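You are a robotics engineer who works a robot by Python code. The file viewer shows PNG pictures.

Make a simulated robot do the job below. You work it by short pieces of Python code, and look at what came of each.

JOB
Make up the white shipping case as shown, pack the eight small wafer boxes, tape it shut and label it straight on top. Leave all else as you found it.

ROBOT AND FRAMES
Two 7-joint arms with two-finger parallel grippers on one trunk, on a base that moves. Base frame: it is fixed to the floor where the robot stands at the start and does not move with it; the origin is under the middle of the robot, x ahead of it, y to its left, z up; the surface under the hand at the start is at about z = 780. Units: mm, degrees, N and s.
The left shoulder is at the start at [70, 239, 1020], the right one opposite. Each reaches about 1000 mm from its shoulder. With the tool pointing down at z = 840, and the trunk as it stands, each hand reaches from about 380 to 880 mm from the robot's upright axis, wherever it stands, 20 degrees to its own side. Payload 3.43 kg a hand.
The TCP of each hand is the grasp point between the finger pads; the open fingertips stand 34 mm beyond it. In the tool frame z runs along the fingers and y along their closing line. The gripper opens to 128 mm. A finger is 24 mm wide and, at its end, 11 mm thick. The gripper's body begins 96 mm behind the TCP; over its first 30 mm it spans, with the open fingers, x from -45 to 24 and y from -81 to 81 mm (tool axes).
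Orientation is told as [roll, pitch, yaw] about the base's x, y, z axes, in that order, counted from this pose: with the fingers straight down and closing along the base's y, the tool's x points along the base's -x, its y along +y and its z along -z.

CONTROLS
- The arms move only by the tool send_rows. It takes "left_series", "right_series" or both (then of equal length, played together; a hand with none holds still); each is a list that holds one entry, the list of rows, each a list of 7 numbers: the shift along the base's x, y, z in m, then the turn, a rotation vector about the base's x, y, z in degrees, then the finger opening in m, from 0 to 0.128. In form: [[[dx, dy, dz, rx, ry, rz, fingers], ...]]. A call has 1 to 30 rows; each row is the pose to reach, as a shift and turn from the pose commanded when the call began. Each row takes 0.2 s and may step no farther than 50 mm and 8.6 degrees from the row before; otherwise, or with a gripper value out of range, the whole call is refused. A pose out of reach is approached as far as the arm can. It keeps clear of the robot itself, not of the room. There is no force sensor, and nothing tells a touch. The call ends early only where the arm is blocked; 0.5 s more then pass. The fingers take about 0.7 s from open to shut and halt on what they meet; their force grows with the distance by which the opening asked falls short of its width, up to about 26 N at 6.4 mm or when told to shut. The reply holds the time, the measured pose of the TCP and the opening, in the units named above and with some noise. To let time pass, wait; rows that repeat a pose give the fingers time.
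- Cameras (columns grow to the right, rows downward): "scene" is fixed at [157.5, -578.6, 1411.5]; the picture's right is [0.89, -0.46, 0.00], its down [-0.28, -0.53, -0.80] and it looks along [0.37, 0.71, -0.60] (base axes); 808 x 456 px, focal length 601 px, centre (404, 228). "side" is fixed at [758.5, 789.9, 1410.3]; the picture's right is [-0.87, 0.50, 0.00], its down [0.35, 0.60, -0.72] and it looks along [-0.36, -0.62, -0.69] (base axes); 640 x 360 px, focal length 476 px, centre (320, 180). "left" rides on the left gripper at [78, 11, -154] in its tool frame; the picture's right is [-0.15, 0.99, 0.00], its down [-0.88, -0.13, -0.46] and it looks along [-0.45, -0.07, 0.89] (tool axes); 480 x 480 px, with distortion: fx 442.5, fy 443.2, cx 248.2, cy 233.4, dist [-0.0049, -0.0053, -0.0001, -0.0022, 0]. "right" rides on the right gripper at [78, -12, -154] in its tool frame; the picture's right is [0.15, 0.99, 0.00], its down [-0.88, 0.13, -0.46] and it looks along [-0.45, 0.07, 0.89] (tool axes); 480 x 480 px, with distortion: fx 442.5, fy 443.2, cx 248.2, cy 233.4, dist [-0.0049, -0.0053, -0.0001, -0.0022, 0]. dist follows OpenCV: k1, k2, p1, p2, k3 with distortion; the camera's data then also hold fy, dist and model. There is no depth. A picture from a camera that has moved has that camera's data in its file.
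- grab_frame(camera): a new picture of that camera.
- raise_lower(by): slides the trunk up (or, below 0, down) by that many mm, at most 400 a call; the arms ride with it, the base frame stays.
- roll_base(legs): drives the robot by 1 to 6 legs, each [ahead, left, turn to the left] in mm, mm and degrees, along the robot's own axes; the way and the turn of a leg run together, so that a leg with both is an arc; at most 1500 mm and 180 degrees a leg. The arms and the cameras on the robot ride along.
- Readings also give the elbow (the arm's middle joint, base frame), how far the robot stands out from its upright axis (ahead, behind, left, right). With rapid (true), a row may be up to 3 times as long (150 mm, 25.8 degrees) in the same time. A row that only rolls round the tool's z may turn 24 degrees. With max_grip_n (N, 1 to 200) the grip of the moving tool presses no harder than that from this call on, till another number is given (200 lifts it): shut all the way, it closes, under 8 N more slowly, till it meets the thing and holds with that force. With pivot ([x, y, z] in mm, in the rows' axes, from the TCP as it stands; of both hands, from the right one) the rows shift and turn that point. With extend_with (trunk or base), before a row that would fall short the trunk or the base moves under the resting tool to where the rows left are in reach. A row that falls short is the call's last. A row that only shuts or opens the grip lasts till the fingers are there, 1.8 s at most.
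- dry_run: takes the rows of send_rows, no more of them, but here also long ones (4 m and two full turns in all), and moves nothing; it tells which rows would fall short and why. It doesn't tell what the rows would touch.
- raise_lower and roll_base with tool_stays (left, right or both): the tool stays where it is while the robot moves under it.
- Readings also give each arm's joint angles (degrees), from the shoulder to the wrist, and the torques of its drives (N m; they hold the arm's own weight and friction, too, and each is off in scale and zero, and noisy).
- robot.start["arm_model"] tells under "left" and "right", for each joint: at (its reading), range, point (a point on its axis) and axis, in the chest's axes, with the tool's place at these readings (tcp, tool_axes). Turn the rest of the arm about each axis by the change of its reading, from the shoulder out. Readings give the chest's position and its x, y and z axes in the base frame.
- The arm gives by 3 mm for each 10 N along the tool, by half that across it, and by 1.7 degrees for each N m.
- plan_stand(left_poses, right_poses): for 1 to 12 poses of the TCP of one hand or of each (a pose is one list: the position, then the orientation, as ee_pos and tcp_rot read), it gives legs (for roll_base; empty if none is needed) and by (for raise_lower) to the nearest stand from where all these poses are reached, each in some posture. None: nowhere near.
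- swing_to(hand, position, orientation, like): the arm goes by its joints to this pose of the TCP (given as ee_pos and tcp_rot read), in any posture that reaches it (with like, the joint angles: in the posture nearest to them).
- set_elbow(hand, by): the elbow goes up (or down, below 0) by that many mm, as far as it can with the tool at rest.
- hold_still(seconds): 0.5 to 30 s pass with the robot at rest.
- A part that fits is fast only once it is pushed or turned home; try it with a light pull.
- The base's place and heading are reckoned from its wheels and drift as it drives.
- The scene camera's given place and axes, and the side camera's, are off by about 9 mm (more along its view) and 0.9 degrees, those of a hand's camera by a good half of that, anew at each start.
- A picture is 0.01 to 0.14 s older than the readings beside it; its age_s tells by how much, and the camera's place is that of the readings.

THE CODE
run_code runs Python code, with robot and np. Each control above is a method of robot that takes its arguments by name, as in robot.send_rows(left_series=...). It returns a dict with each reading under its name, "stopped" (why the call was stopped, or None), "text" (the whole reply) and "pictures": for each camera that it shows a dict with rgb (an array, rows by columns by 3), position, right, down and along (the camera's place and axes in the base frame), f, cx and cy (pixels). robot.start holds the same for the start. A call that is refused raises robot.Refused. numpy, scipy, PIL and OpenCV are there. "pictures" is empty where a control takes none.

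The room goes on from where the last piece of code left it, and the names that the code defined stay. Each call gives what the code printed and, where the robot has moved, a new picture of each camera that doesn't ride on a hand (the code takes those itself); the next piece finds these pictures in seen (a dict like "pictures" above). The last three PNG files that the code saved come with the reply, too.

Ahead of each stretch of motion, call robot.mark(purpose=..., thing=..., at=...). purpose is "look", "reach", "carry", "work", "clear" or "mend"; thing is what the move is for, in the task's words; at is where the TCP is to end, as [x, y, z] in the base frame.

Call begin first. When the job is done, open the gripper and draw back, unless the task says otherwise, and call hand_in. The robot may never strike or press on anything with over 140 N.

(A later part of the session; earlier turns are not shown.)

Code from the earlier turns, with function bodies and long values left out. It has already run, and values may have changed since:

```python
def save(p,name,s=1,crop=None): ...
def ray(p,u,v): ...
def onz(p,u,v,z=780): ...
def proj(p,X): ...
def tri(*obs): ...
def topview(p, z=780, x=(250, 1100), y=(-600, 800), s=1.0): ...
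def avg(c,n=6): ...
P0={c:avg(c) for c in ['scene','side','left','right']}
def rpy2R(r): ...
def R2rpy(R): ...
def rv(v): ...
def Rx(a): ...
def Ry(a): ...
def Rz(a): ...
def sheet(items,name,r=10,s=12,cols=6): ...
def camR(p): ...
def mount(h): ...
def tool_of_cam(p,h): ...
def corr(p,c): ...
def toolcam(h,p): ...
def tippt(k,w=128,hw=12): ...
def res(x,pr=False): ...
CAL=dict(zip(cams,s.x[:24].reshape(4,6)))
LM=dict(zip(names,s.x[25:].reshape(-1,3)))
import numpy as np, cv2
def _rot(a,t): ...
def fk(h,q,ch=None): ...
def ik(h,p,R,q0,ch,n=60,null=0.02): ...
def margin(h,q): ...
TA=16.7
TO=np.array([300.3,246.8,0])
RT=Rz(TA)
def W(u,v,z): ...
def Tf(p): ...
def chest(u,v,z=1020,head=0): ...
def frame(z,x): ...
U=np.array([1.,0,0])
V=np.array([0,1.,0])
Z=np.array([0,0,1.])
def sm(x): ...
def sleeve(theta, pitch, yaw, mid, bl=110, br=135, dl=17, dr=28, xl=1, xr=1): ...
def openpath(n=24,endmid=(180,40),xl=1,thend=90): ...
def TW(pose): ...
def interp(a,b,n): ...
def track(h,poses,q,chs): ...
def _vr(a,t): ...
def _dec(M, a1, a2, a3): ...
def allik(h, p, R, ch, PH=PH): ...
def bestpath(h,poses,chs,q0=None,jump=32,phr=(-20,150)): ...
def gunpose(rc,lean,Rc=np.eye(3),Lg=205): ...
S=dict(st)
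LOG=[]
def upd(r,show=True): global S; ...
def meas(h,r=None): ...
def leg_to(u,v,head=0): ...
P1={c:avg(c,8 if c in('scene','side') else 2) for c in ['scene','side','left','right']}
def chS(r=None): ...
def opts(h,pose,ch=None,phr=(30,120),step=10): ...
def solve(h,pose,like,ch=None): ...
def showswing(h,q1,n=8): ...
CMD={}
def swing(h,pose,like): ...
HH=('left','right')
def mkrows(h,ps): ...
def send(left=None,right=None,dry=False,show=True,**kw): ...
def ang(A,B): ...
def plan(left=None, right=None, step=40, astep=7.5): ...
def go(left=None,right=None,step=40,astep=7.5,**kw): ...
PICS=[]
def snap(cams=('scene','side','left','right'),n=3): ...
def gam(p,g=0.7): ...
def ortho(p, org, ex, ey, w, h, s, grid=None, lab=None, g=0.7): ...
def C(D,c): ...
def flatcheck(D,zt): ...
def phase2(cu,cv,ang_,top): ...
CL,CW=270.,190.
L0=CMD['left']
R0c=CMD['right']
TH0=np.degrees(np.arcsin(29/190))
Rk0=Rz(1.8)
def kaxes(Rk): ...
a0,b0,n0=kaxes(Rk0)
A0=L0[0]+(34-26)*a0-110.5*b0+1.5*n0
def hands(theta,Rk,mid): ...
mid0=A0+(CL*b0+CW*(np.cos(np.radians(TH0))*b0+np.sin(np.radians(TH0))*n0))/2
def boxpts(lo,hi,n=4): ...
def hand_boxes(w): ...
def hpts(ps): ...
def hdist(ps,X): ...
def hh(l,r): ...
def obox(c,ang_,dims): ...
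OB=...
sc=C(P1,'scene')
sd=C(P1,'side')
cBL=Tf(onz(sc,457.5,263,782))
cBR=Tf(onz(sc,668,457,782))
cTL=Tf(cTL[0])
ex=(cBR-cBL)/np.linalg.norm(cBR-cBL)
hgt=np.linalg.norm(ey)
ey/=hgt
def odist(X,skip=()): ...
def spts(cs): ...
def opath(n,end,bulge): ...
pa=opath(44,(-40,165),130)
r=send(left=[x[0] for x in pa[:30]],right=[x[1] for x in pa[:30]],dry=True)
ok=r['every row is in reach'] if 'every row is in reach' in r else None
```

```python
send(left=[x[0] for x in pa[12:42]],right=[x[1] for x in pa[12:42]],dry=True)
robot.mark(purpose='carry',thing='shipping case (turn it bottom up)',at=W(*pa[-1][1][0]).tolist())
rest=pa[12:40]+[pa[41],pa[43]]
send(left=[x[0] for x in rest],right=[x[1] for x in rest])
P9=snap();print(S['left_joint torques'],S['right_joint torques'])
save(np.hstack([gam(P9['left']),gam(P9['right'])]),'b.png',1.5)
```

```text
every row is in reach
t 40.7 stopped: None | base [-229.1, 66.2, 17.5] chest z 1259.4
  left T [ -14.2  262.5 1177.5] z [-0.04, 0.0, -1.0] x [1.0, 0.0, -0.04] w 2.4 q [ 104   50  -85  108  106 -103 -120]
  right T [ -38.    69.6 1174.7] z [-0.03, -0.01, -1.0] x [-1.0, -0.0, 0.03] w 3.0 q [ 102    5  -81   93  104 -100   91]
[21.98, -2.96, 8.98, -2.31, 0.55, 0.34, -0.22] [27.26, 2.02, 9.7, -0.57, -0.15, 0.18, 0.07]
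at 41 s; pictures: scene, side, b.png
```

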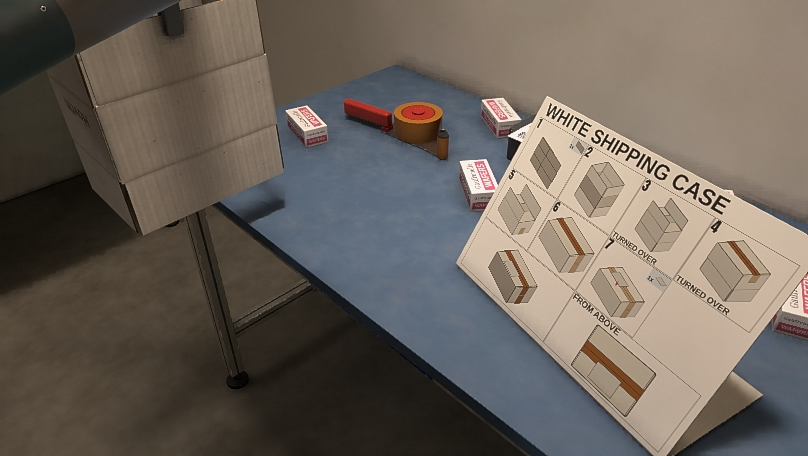

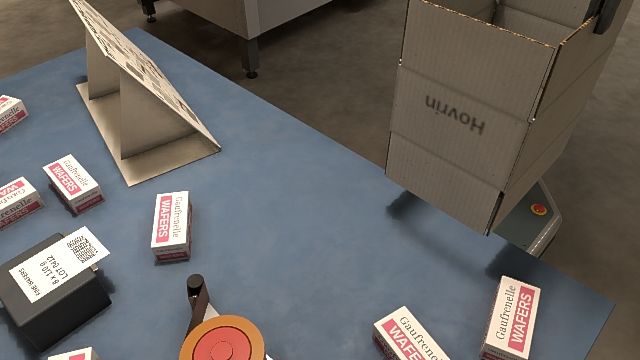

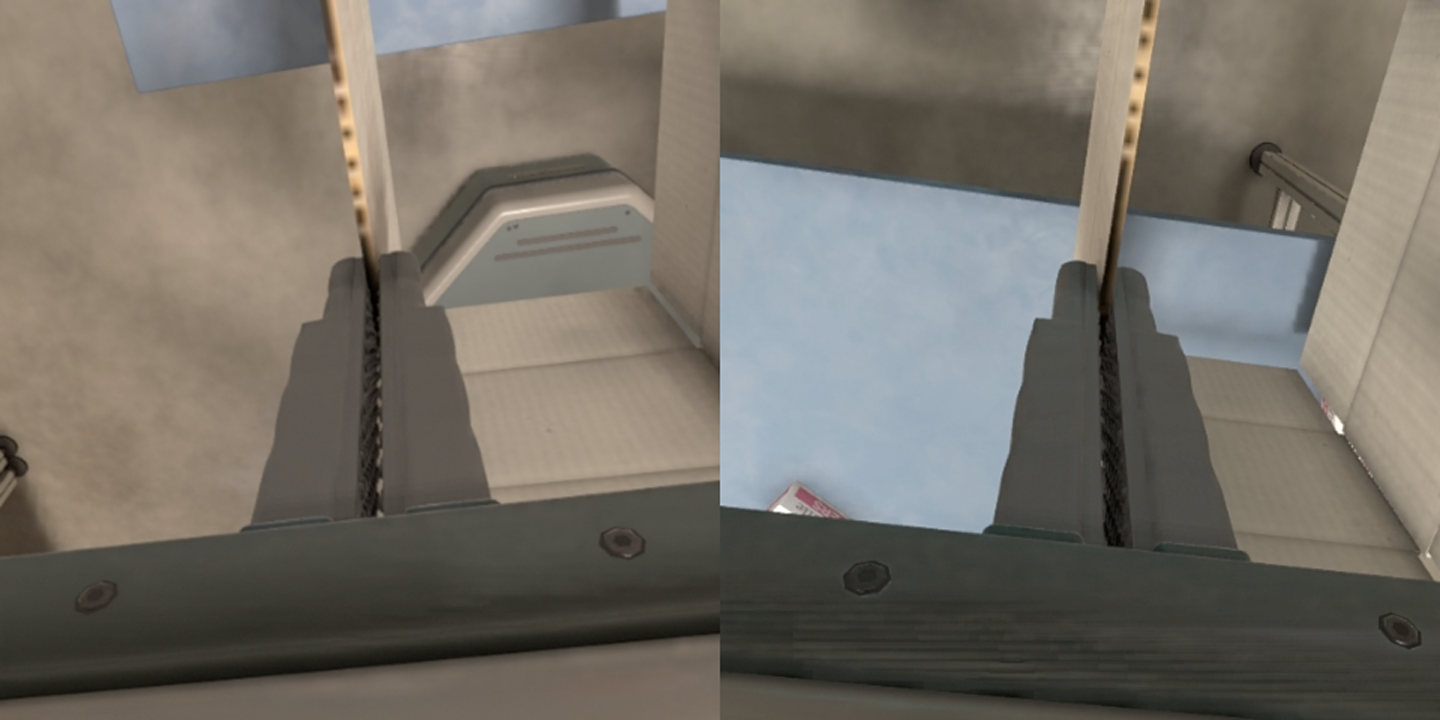

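```python
def basepose(r=None):
    x,y,hd=(r or S)['robot x, y, heading'];return Tf([x,y,0]),hd-TA
def drive(u,v,head=0,stay=None,legs=None):
    p0,h0=basepose();kw={'tool_stays':stay} if stay else {}
    r=robot.roll_base(legs=legs or [leg_to(u,v,head)],**kw);upd(r,False);p1,h1=basepose();D=Rz(h1-h0)
    for h in HH:
        if stay not in(h,'both'): CMD[h]=(p1+D@(CMD[h][0]-p0),D@CMD[h][1])
        print(h,'meas-cmd',meas(h)[0]-CMD[h][0],round(ang(meas(h)[1],CMD[h][1]),1))
    print('base T',p1,round(h1,1));upd(r);LOG.pop();return r
def lift(by,stay=None):
    kw={'tool_stays':stay} if stay else {}
    t0=S['trunk travel left (down, up)'][1];r=robot.raise_lower(by=by,**kw);upd(r,False)
    for h in HH:
        if stay not in(h,'both'): CMD[h]=(CMD[h][0]+Z*by,CMD[h][1])
        print(h,'meas-cmd',meas(h)[0]-CMD[h][0],round(ang(meas(h)[1],CMD[h][1]),1))
    upd(r);LOG.pop();return r
robot.mark(purpose='carry',thing='shipping case',at=W(215,-70,1175).tolist())
print(basepose());midz=pa[-1][2][:4,2].mean()
pb0,hb0=basepose()
r=drive(-310,-150,0.8)
P10=snap();print(S['left_joint torques'],S['right_joint torques'],S['stands out'])
```

```text
(array([-559. ,  -20.9,    0. ]), 0.8000000000000007)
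left meas-cmd [-0.8  2.6 -1.7] 0.2
right meas-cmd [ 1.8  1.1 -0.4] 0.5
base T [-325.5 -153.7    0. ] 0.4
t 43.5 stopped: None | base [32.7, 6.1, 17.1] chest z 1259.3
  left T [ 219.2  127.5 1177.8] z [-0.03, 0.0, -1.0] x [1.0, -0.01, -0.03] w 2.4 q [ 104   50  -85  108  106 -103 -120]
  right T [ 196.   -66.8 1174.8] z [-0.03, -0.01, -1.0] x [-1.0, 0.0, 0.03] w 2.5 q [ 102    5  -81   93  104 -100   91]
[22.12, -3.37, 8.68, -2.4, 0.3, 0.49, -0.17] [27.2, 1.86, 9.5, -1.69, -0.26, 0.13, -0.05] [654.0, 299.0, 622.0, 312.0]
at 44 s; pictures: scene, side
```

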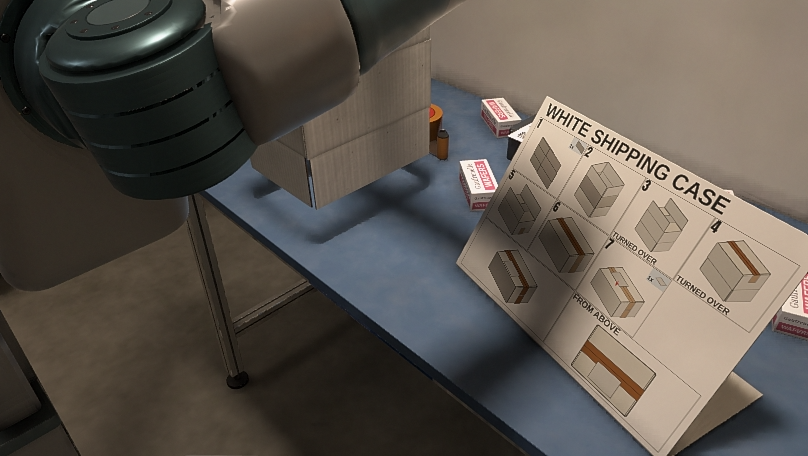

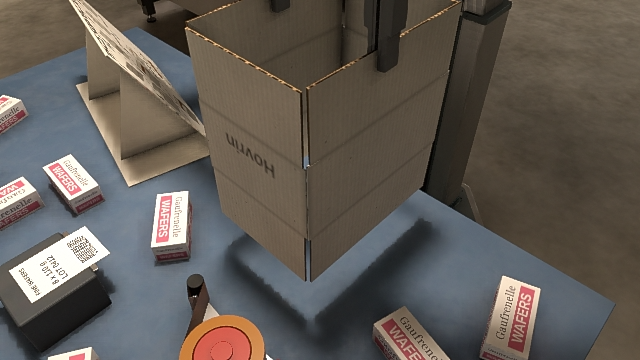

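```python
Rk1=Rz(-90)@Ry(90)
def both(lst,**kw): return send(left=[x[0] for x in lst],right=[x[1] for x in lst],**kw)
l,r_,c=hands(90,Rk1,[0,0,0]);midc=CMD['left'][0]-l[0];print(midc,CMD['right'][0]-r_[0])
MID=np.array([197,35,780.5+313+14])
seq=[hands(90+32*sm(s),Rk1,midc+(MID-midc)*sm(s)) for s in np.linspace(0,1,8)[1:]]
print(min(hh(x[0],x[1]) for x in seq),[odist(spts(x[2])) for x in seq]);both(seq,dry=True)
robot.mark(purpose='work',thing='shipping case (bend its corners past square)',at=W(*seq[-1][1][0]).tolist())
both(seq);print(122,S['left_joint torques'],S['right_joint torques'])
both([hands(t,Rk1,MID) for t in(118,112,106)]);print(106,S['left_joint torques'],S['right_joint torques'])
both([hands(t,Rk1,MID) for t in(100,94,90)]);print(90,S['left_joint torques'],S['right_joint torques'])
P11=snap()
```

```text
[ 195.4   28.4 1171.5] [ 194.1   28.6 1171.5]
4.812707290448537 [('b3', 80), ('b3', 71), ('b3', 62), ('b3', 55), ('b3', 51), ('gun', 51), ('gun', 47)]
every row is in reach
t 45.4 stopped: None | base [32.7, 6.1, 17.1] chest z 1259.3
  left T [ 172.5  118.  1112.5] z [-0.03, 0.01, -1.0] x [1.0, 0.01, -0.03] w 2.4 q [  99   53  -86  121  102  -98 -112]
  right T [ 248.4  -46.6 1113.2] z [-0.02, -0.01, -1.0] x [-1.0, -0.01, 0.02] w 2.8 q [ 97   2 -85  84  97 -97  82]
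122 [19.8, -1.42, 8.51, -1.62, 0.51, 0.81, -0.16] [29.39, -0.31, 10.97, -0.11, -0.14, 0.67, 0.13]
t 46.6 stopped: None | base [32.7, 6.1, 17.1] chest z 1259.6
  left T [ 196.9  129.3 1112.6] z [-0.04, 0.0, -1.0] x [1.0, 0.01, -0.04] w 2.5 q [  99   53  -87  116  101  -98 -116]
  right T [ 224.5  -57.6 1111.3] z [-0.02, -0.0, -1.0] x [-1.0, -0.01, 0.02] w 2.8 q [ 96   4 -84  90  97 -96  87]
106 [20.66, -1.73, 8.35, -2.07, 0.31, 0.11, -0.11] [28.38, 1.18, 9.92, 0.05, -0.32, -0.23, 0.09]
t 47.7 stopped: None | base [32.7, 6.1, 17.1] chest z 1259.6
  left T [ 222.8  132.9 1115.4] z [-0.04, -0.0, -1.0] x [1.0, 0.0, -0.04] w 2.5 q [  98   52  -86  111  100  -98 -120]
  right T [ 198.1  -61.2 1111.9] z [-0.03, 0.0, -1.0] x [-1.0, -0.0, 0.03] w 2.8 q [ 96   5 -84  95  98 -96  91]
90 [21.87, -0.71, 8.82, -2.03, 0.1, 0.08, -0.1] [28.64, 0.52, 9.66, -0.68, -0.24, -0.29, -0.05]
at 48 s; pictures: scene, side
```

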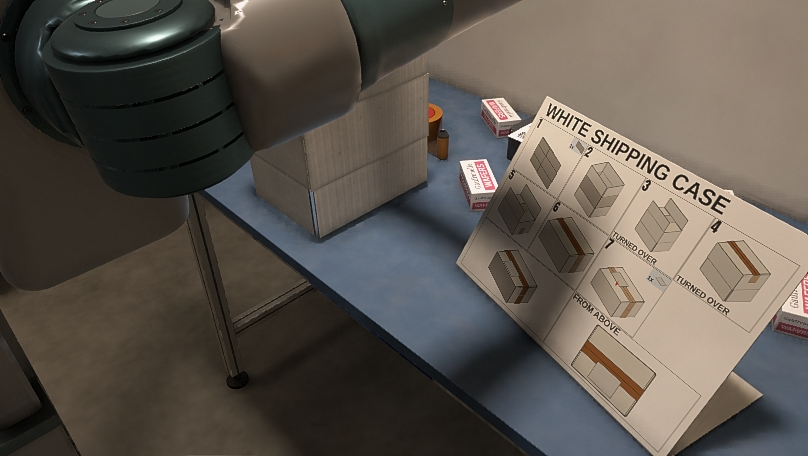

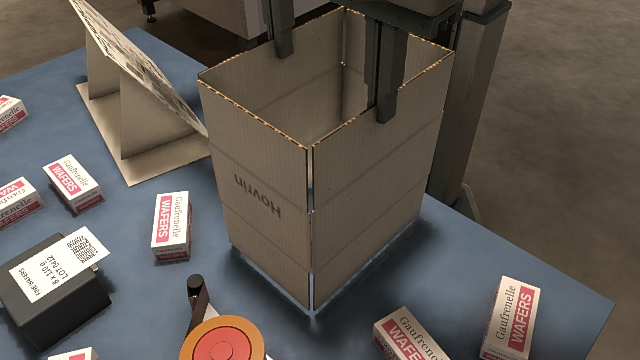

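```python
def overlay(p,segs,s=3,crop=None,g=0.7,col=(0,255,0)):
    a=gam(p,g);x0=y0=0
    if crop: a=a[crop[1]:crop[3],crop[0]:crop[2]];x0,y0=crop[:2]
    a=cv2.resize(np.ascontiguousarray(a),None,fx=s,fy=s,interpolation=cv2.INTER_CUBIC)
    for A,B in segs:
        X=np.linspace(np.array(A,float),np.array(B,float),12)@RT.T+TO;ok=(X-p['position'])@p['along']>30
        if ok.sum()<2: continue
        uv=((proj(p,X[ok])-[x0,y0])*s).clip(-1e4,1e4)
        cv2.polylines(a,[(uv*16).astype(np.int32)],False,col,1,cv2.LINE_AA,4)
    return a
def wire(cs): return [(cs[i],cs[(i+1)%4]) for i in range(4)]+[(cs[i+4],cs[(i+1)%4+4]) for i in range(4)]+[(cs[i],cs[i+4]) for i in range(4)]
cs=hands(90,Rk1,MID)[2];print(cs)
save(overlay(C(P11,'side'),wire(cs),4,(170,0,480,350)),'a.png');save(overlay(C(P11,'scene'),wire(cs),5,(230,30,460,260)),'b.png')
save(np.hstack([overlay(C(P11,h),wire(cs),1.8) for h in HH]),'c.png')
```

```text
[[ 332.   133.  1107.5]
 [ 332.   -60.  1107.5]
 [  62.   -60.  1107.5]
 [  62.   133.  1107.5]
 [ 332.   133.   794.5]
 [ 332.   -60.   794.5]
 [  62.   -60.   794.5]
 [  62.   133.   794.5]]
at 48 s; pictures: a.png, b.png, c.png
```

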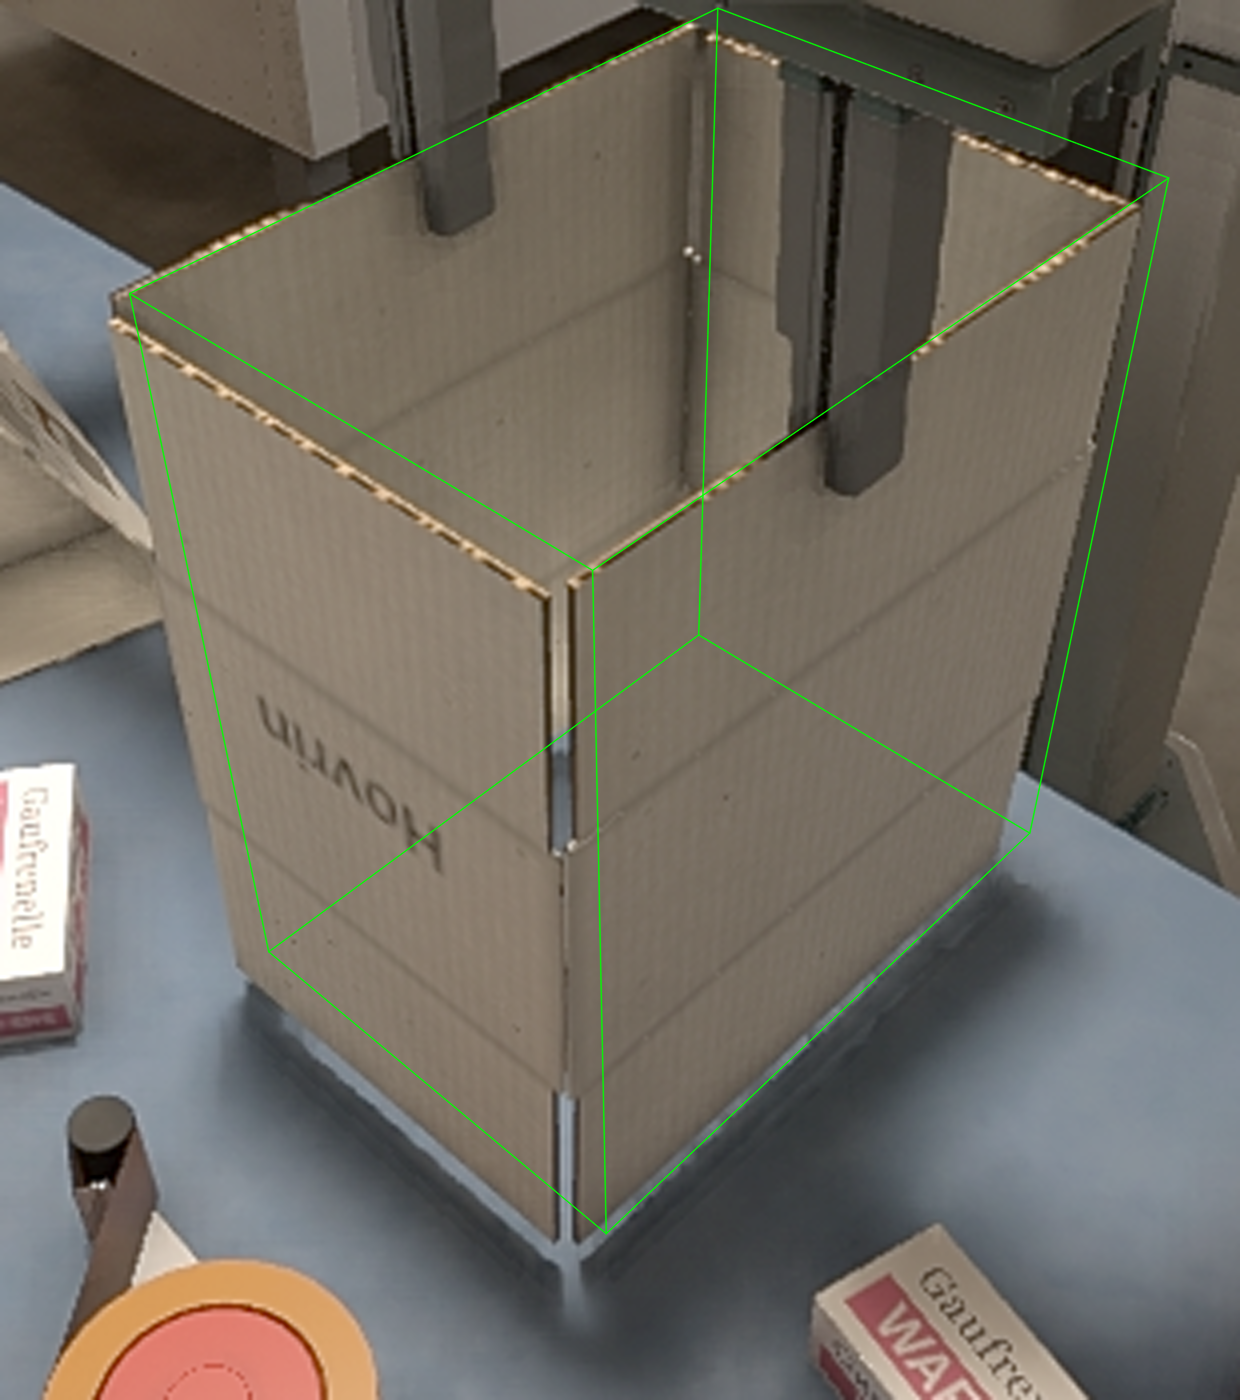

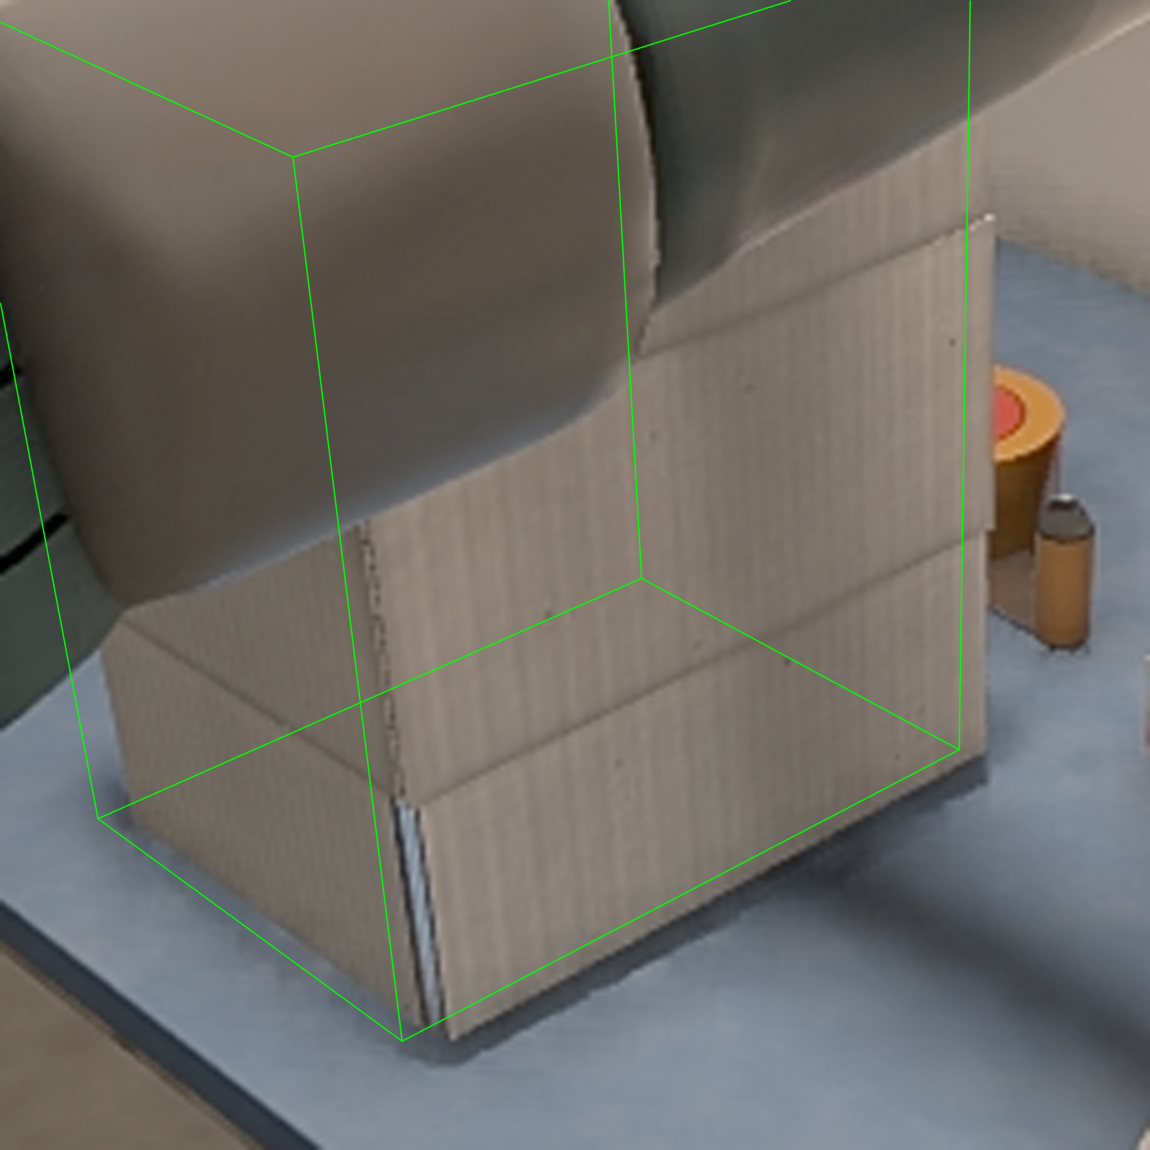

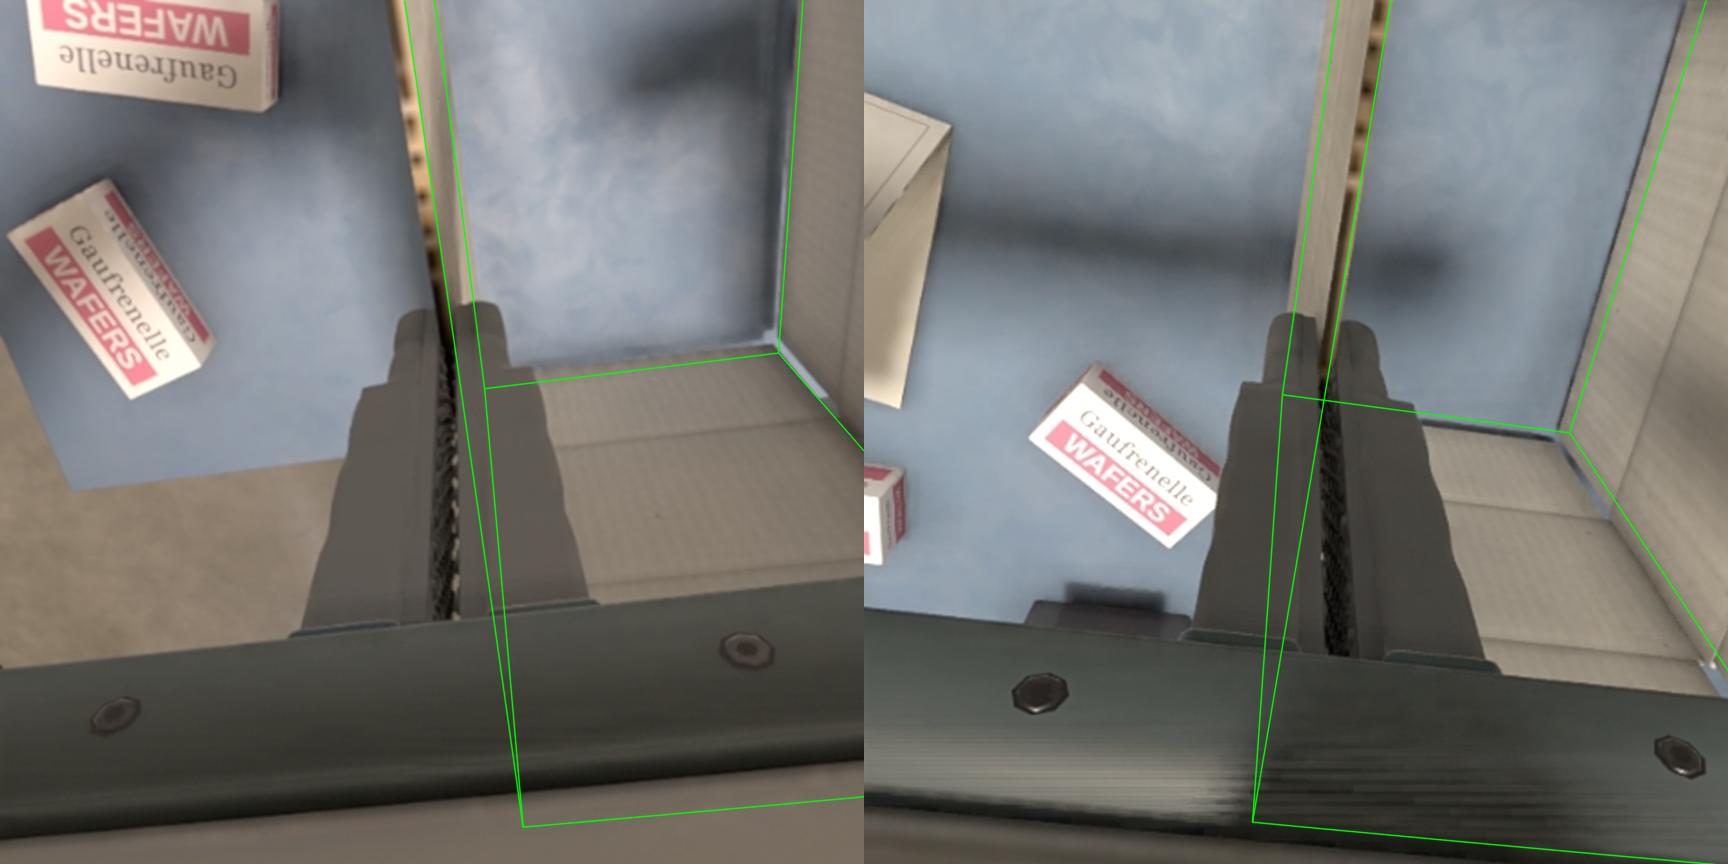

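```python
TO0,RT0=TO.copy(),RT.copy()
for D in [P0,P1]+PICS: D['TF']=(TO0,RT0)
LMT={k:RT0.T@(v-TO0) for k,v in LM.items()}
def C(D,c):
    q=corr(D[c],CAL[c]);to,rt=(TO0,RT0) if c in('scene','side') else D['TF']
    q['position']=rt.T@(q['position']-to)
    for k in('right','down','along'): q[k]=rt.T@q[k]
    return q
def snap(cams=('scene','side','left','right'),n=3):
    D={c:avg(c,n) for c in cams};D['S']=LOG[-1];D['TF']=(TO.copy(),RT.copy());D['CMD']=dict(CMD);PICS.append(D);return D
def ortho(p,org,ex,ey,w,h,s,grid=None,g=0.7):
    xs=(np.arange(int(w*s))+.5)/s;ys=(np.arange(int(h*s))+.5)/s;Xg,Yg=np.meshgrid(xs,ys)
    Pt=np.array(org,float)+Xg[...,None]*np.array(ex,float)+Yg[...,None]*np.array(ey,float)
    uv=(proj(p,Pt.reshape(-1,3))-0.5).astype(np.float32);uv[(Pt.reshape(-1,3)-p['position'])@p['along']<20]=-9
    im=np.ascontiguousarray(cv2.remap(gam(p,g),uv[:,0].reshape(Xg.shape),uv[:,1].reshape(Xg.shape),cv2.INTER_CUBIC))
    if grid:
        ov=im.copy()
        for e,L,hor,gr in((np.array(ex,float),w,0,grid[0]),(np.array(ey,float),h,1,grid[1])):
            k=np.abs(e).argmax();a=org[k];b=a+e[k]*L
            for t in np.arange(np.ceil(min(a,b)/gr)*gr,max(a,b),gr):
                c=int(round((t-a)/e[k]*s))
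                if hor: cv2.line(ov,(0,c),(im.shape[1],c),(0,255,0),1);pos=(2,c-2)
                else: cv2.line(ov,(c,0),(c,im.shape[0]),(0,255,0),1);pos=(c+2,12)
                for I in(im,ov): cv2.putText(I,f'{t:.0f}',pos,0,0.45,(255,0,255),1)
        im=cv2.addWeighted(im,0.55,ov,0.45,0)
    return im
def overlay(p,segs,s=3,crop=None,g=0.7,col=(0,255,0)):
    a=gam(p,g);x0=y0=0
    if crop: a=a[crop[1]:crop[3],crop[0]:crop[2]];x0,y0=crop[:2]
    a=cv2.resize(np.ascontiguousarray(a),None,fx=s,fy=s,interpolation=cv2.INTER_CUBIC)
    for A,B in segs:
        X=np.linspace(np.array(A,float),np.array(B,float),12);d=(X-p['position']);ok=(d@p['along']>30)&(d@p['along']>0.45*np.linalg.norm(d,axis=1))
        if ok.sum()<2: continue
        uv=((proj(p,X[ok])-[x0,y0])*s-0.5).clip(-1e4,1e4)
        cv2.polylines(a,[(uv*16).astype(np.int32)],False,col,1,cv2.LINE_AA,4)
    return a
def top(p,z,u,v,s=3,grid=(20,20),g=0.8): return ortho(p,(u[1],v[1],z),-V,-U,v[1]-v[0],u[1]-u[0],s,grid,g)
save(np.hstack([top(C(P11,'left'),821.5,(0,370),(190,460),3),top(C(P0,'left'),821.5,(0,370),(190,460),3)]),'a.png')
save(np.hstack([top(C(P11,'right'),821.5,(200,470),(-300,-60),3),top(C(P1,'right'),821.5,(200,470),(-300,-60),3)]),'b.png')
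```

```text
at 48 s; pictures: a.png, b.png
```

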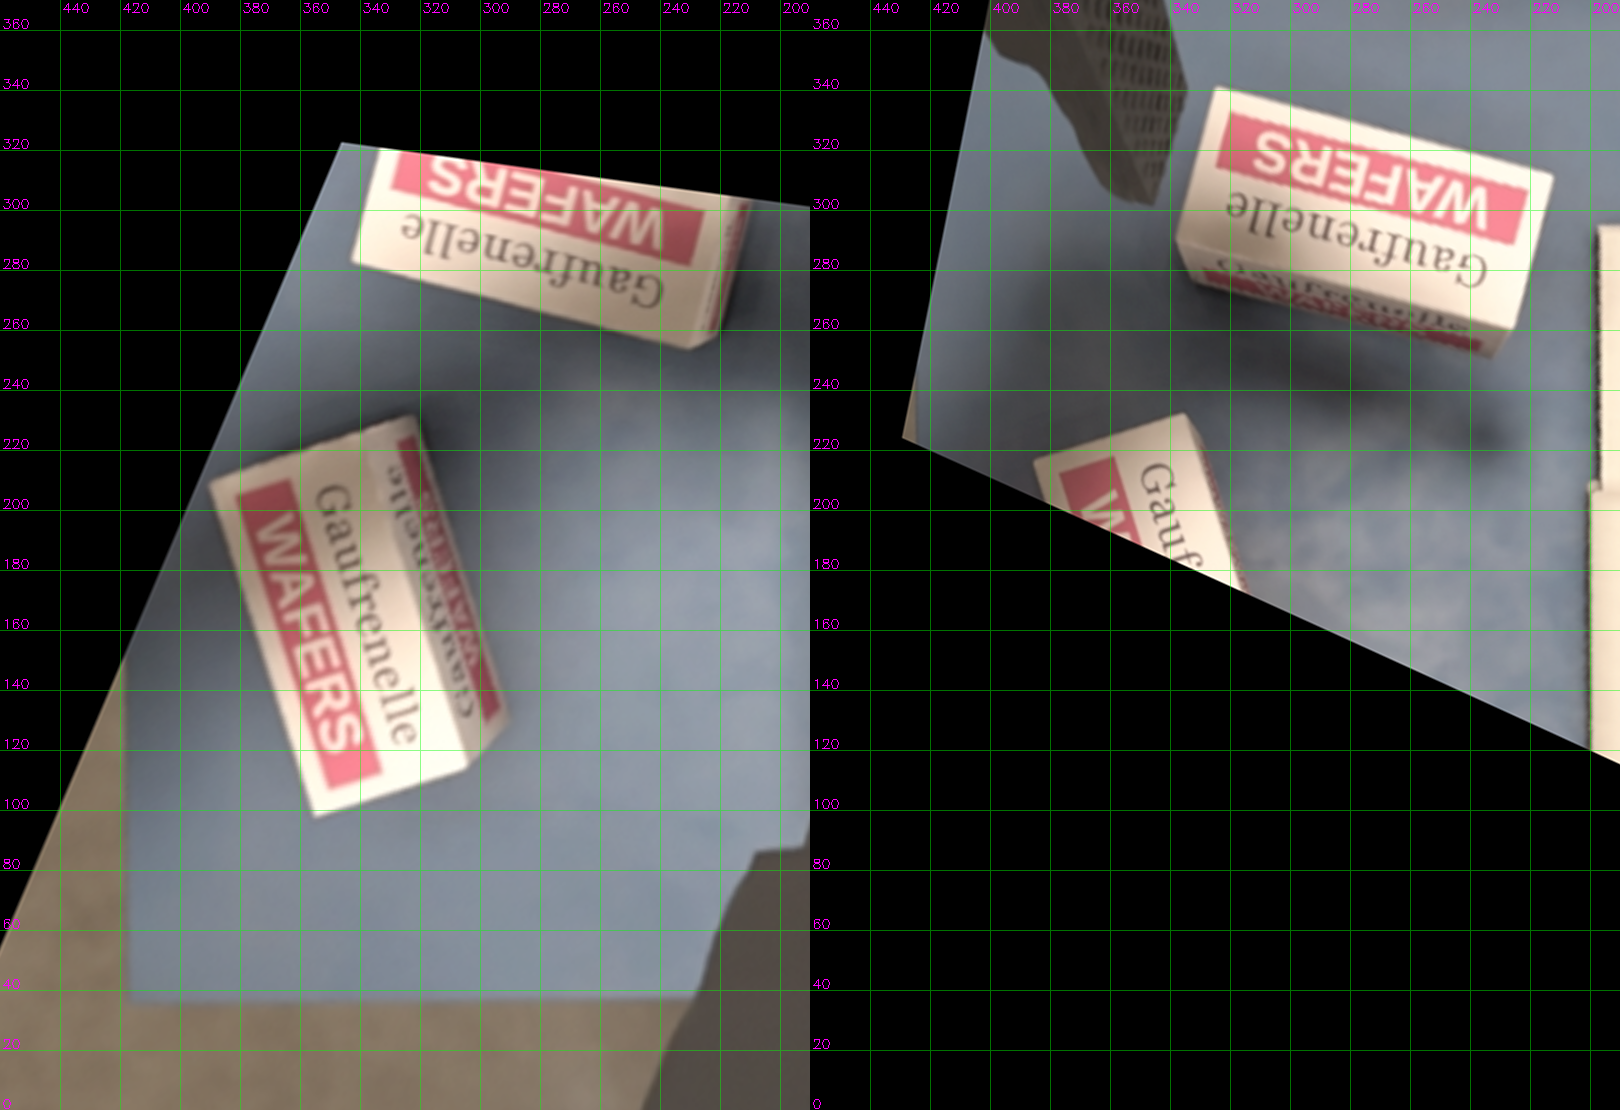

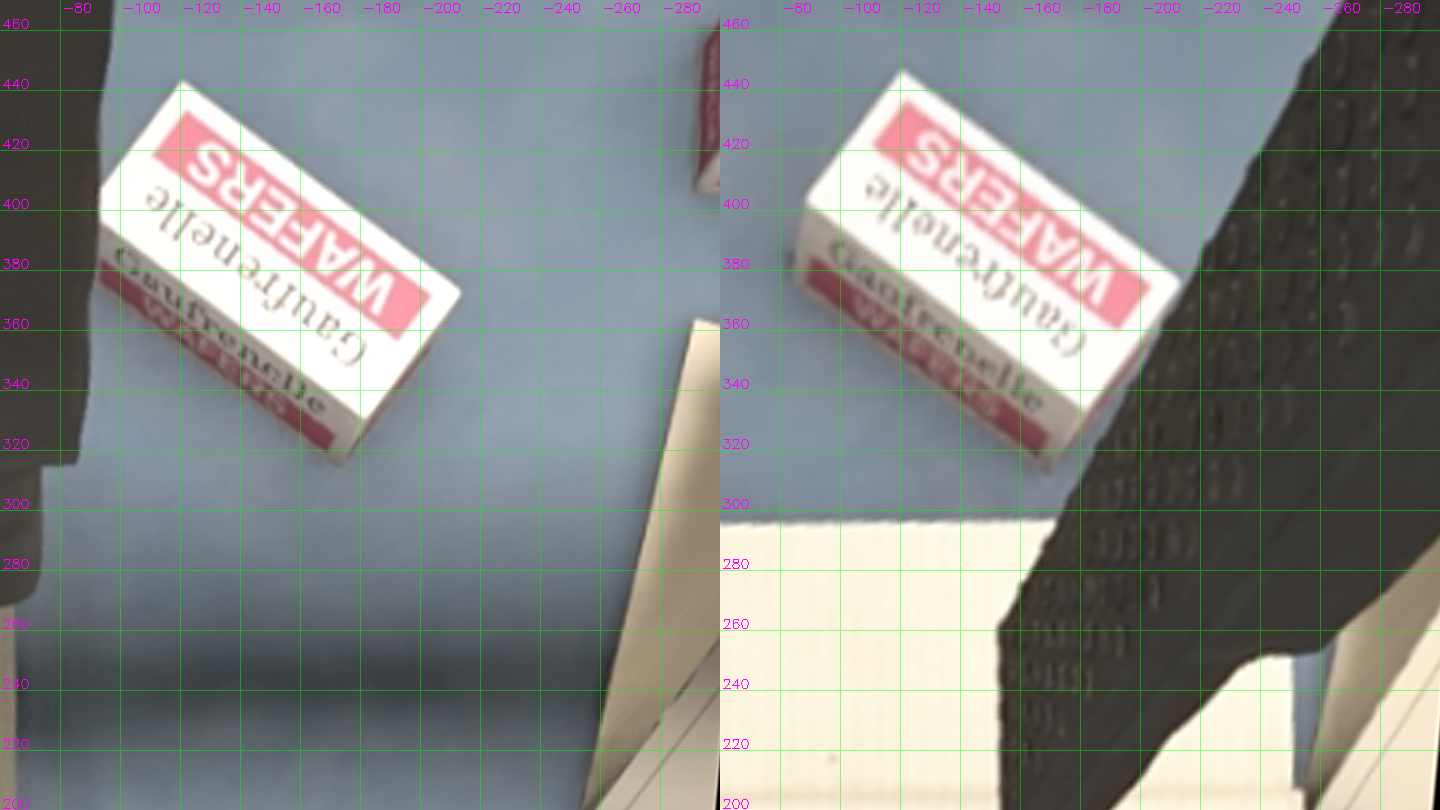

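```python
def reloc(d,da,c,Ds=()):
    # true T = c + Rz(da)(old T - c) + d
    global TO,RT,TA
    d=np.array([d[0],d[1],0.]);c=np.array([c[0],c[1],0.]);D=Rz(da);f=lambda p:c+D@(p-c)+d
    for h in HH: CMD[h]=(f(CMD[h][0]),D@CMD[h][1])
    RTn=RT@D.T;TO=TO+RT@c-RTn@(c+d);RT=RTn;TA-=da
    for X in Ds: X['TF']=(TO.copy(),RT.copy())
reloc((5.7,-4.3),-0.35,(300,100),[P10,P11])
print(CMD['left'][0],meas('left')[0],basepose())
robot.mark(purpose='carry',thing='shipping case',at=W(*(CMD['right'][0]-14*Z)).tolist())
go(left=[(CMD['left'][0]-14.5*Z,None,0,3),(None,None,36,2)],right=[(CMD['right'][0]-14.5*Z,None,0,3),(None,None,36,2)])
P12=snap()
save(np.hstack([top(C(P12,'side'),1093.5,(20,400),(-110,180),3),top(C(P11,'side'),1107.5,(20,400),(-110,180),3)]),'a.png')
save(np.hstack([gam(P12[h]) for h in HH]),'c.png',1.6)
```

```text
[ 227.4  127.7 1115.5] [ 228.7  129.1 1115.4] (array([-321.3, -154.1,    0. ]), 0.05000000000000071)
t 49.8 stopped: None | base [32.7, 6.1, 17.1] chest z 1257.8
  left T [ 226.9  129.6 1100.5] z [-0.03, 0.0, -1.0] x [1.0, 0.0, -0.03] w 35.2 q [  97   52  -87  112   99  -98 -119]
  right T [ 202.2  -64.4 1097.4] z [-0.03, 0.0, -1.0] x [-1.0, 0.0, 0.03] w 35.5 q [ 96   5 -85  96  98 -95  91]
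at 50 s; pictures: scene, side, a.png, c.png
```

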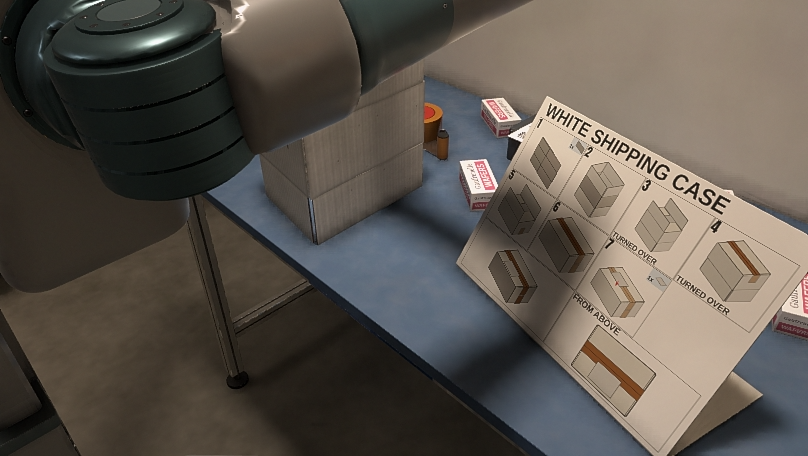

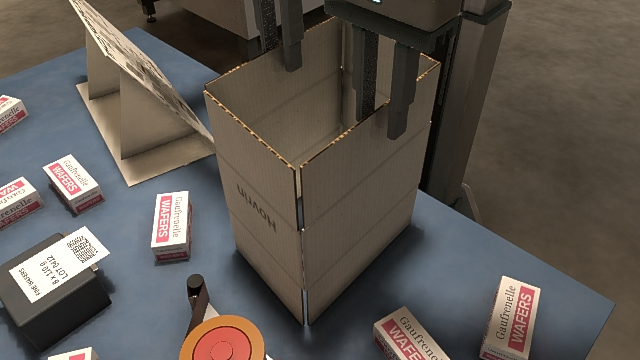

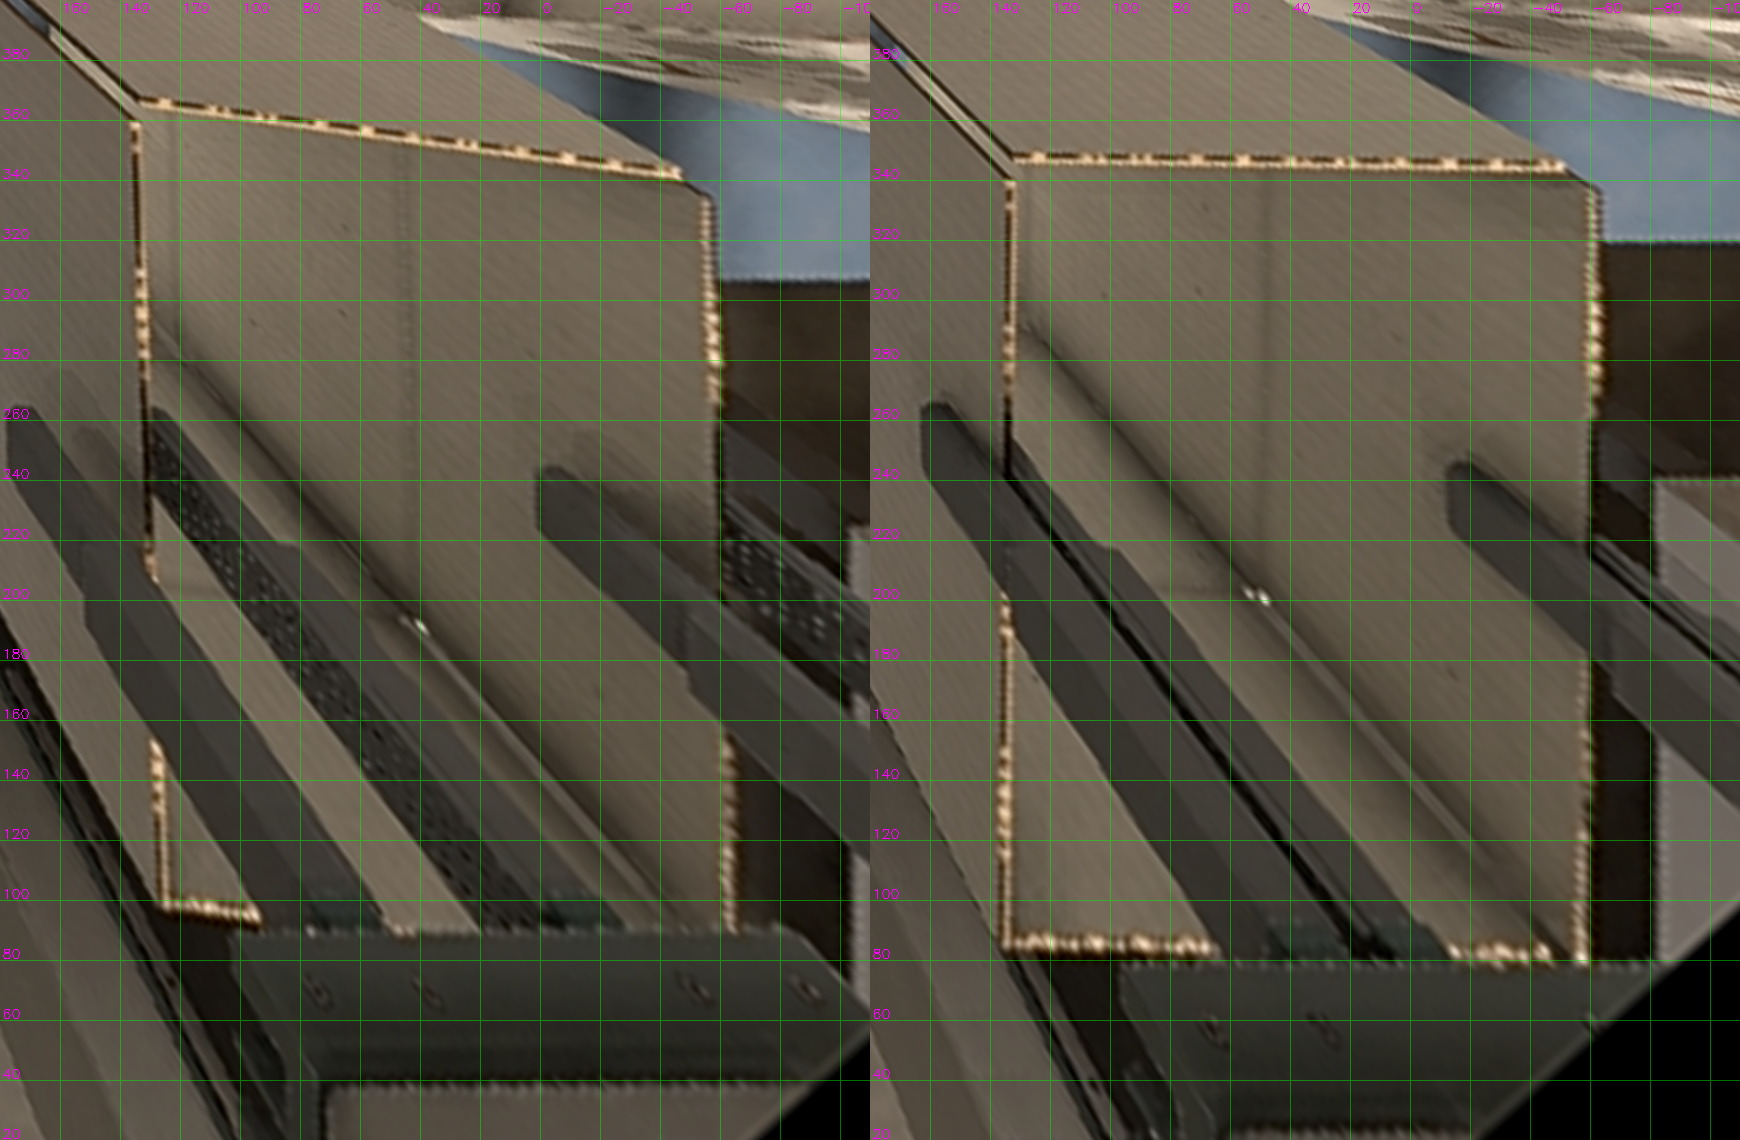

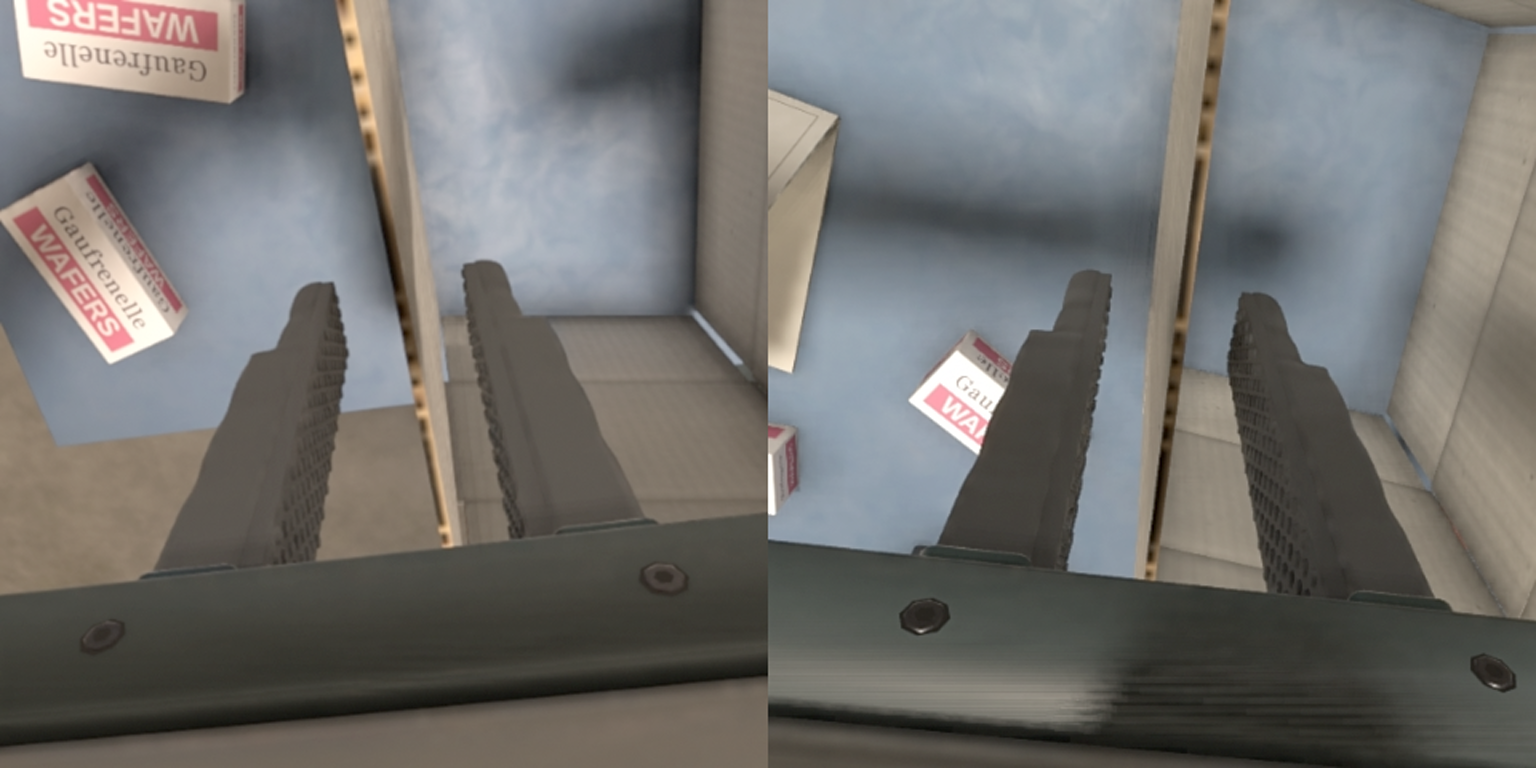

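```python
def hands2(th,mid,dz):
    t=np.radians(th);e=np.array([-CW*np.cos(t),-CW*np.sin(t),0]);A=np.array([mid[0],mid[1],0])-(e-CL*U)/2
    pl=A+[-134.8,1.5,LZ+dz];pr=A+e+[-134.5,-1.5,RZ+dz];cs=[A,A+e,A+e-CL*U,A-CL*U]
    return (pl,LR,0),(pr,RR,0),np.array([c+Z*(1093.5+dz) for c in cs]+[c+Z*(780.5+dz) for c in cs])
LZ,RZ=CMD['left'][0][2],CMD['right'][0][2];LR,RR=Rz(0.35)@CMD['left'][1],Rz(0.35)@CMD['right'][1]
m0=np.array([214.3,31.5]);m1=np.array([197,35.])
s0=hands2(82.4,m0,0);print(s0[0][0]-CMD['left'][0],s0[1][0]-CMD['right'][0])
seq=[s0,s0,hands2(82.4,m0,6)]+[hands2(82.4+(136-82.4)*sm(s),m0+(m1-[10,0]-m0)*sm(s),12) for s in np.linspace(0,1,10)[1:]]
seq+=[hands2(136-46*sm(s),m1-np.array([10,0])*(1-sm(s)),12) for s in np.linspace(0,1,9)[1:]]+[hands2(90,m1,5),hands2(90,m1,0)]
print(min(hh(x[0],x[1]) for x in seq),min((odist(spts(x[2])) for x in seq),key=lambda a:a[1]))
r=both(seq,dry=True)
if 'every row' in r['text']:
    robot.mark(purpose='work',thing='shipping case (bend its corners past square)',at=W(*seq[-1][1][0]).tolist())
    both(seq);print(S['left_joint torques'],S['right_joint torques'])
    go(left=[(None,None,36,2)],right=[(None,None,36,2)])
    P13=snap()
    save(top(C(P13,'side'),1093.5,(20,400),(-110,180),3),'a.png')
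    save(np.hstack([gam(P13[h]) for h in HH]),'c.png',1.6)
```

```text
[-0.3 -0.5  0. ] [0.5 1.  0. ]
15.73562843349796 ('gun', 35)
every row is in reach
t 54.7 stopped: None | base [32.7, 6.1, 17.1] chest z 1260.7
  left T [ 198.   133.4 1100.9] z [-0.03, -0.0, -1.0] x [1.0, 0.0, -0.03] w 2.5 q [  97   55  -86  118   99  -97 -116]
  right T [ 197.5  -59.6 1097.7] z [-0.03, -0.0, -1.0] x [-1.0, -0.0, 0.03] w 2.6 q [ 95   5 -84  96  97 -95  92]
[19.89, -1.14, 7.91, -1.94, 0.22, 0.06, -0.11] [26.09, -0.35, 8.79, -0.81, -0.09, -0.46, -0.06]
t 55.9 stopped: None | base [32.7, 6.1, 17.1] chest z 1260.6
  left T [ 196.1  133.8 1098.8] z [-0.04, -0.0, -1.0] x [1.0, 0.0, -0.04] w 35.7 q [  97   55  -86  117   99  -97 -116]
  right T [ 197.8  -61.5 1096.2] z [-0.03, -0.01, -1.0] x [-1.0, -0.0, 0.03] w 35.6 q [ 95   5 -84  96  97 -96  92]
at 56 s; pictures: scene, side, a.png, c.png
```

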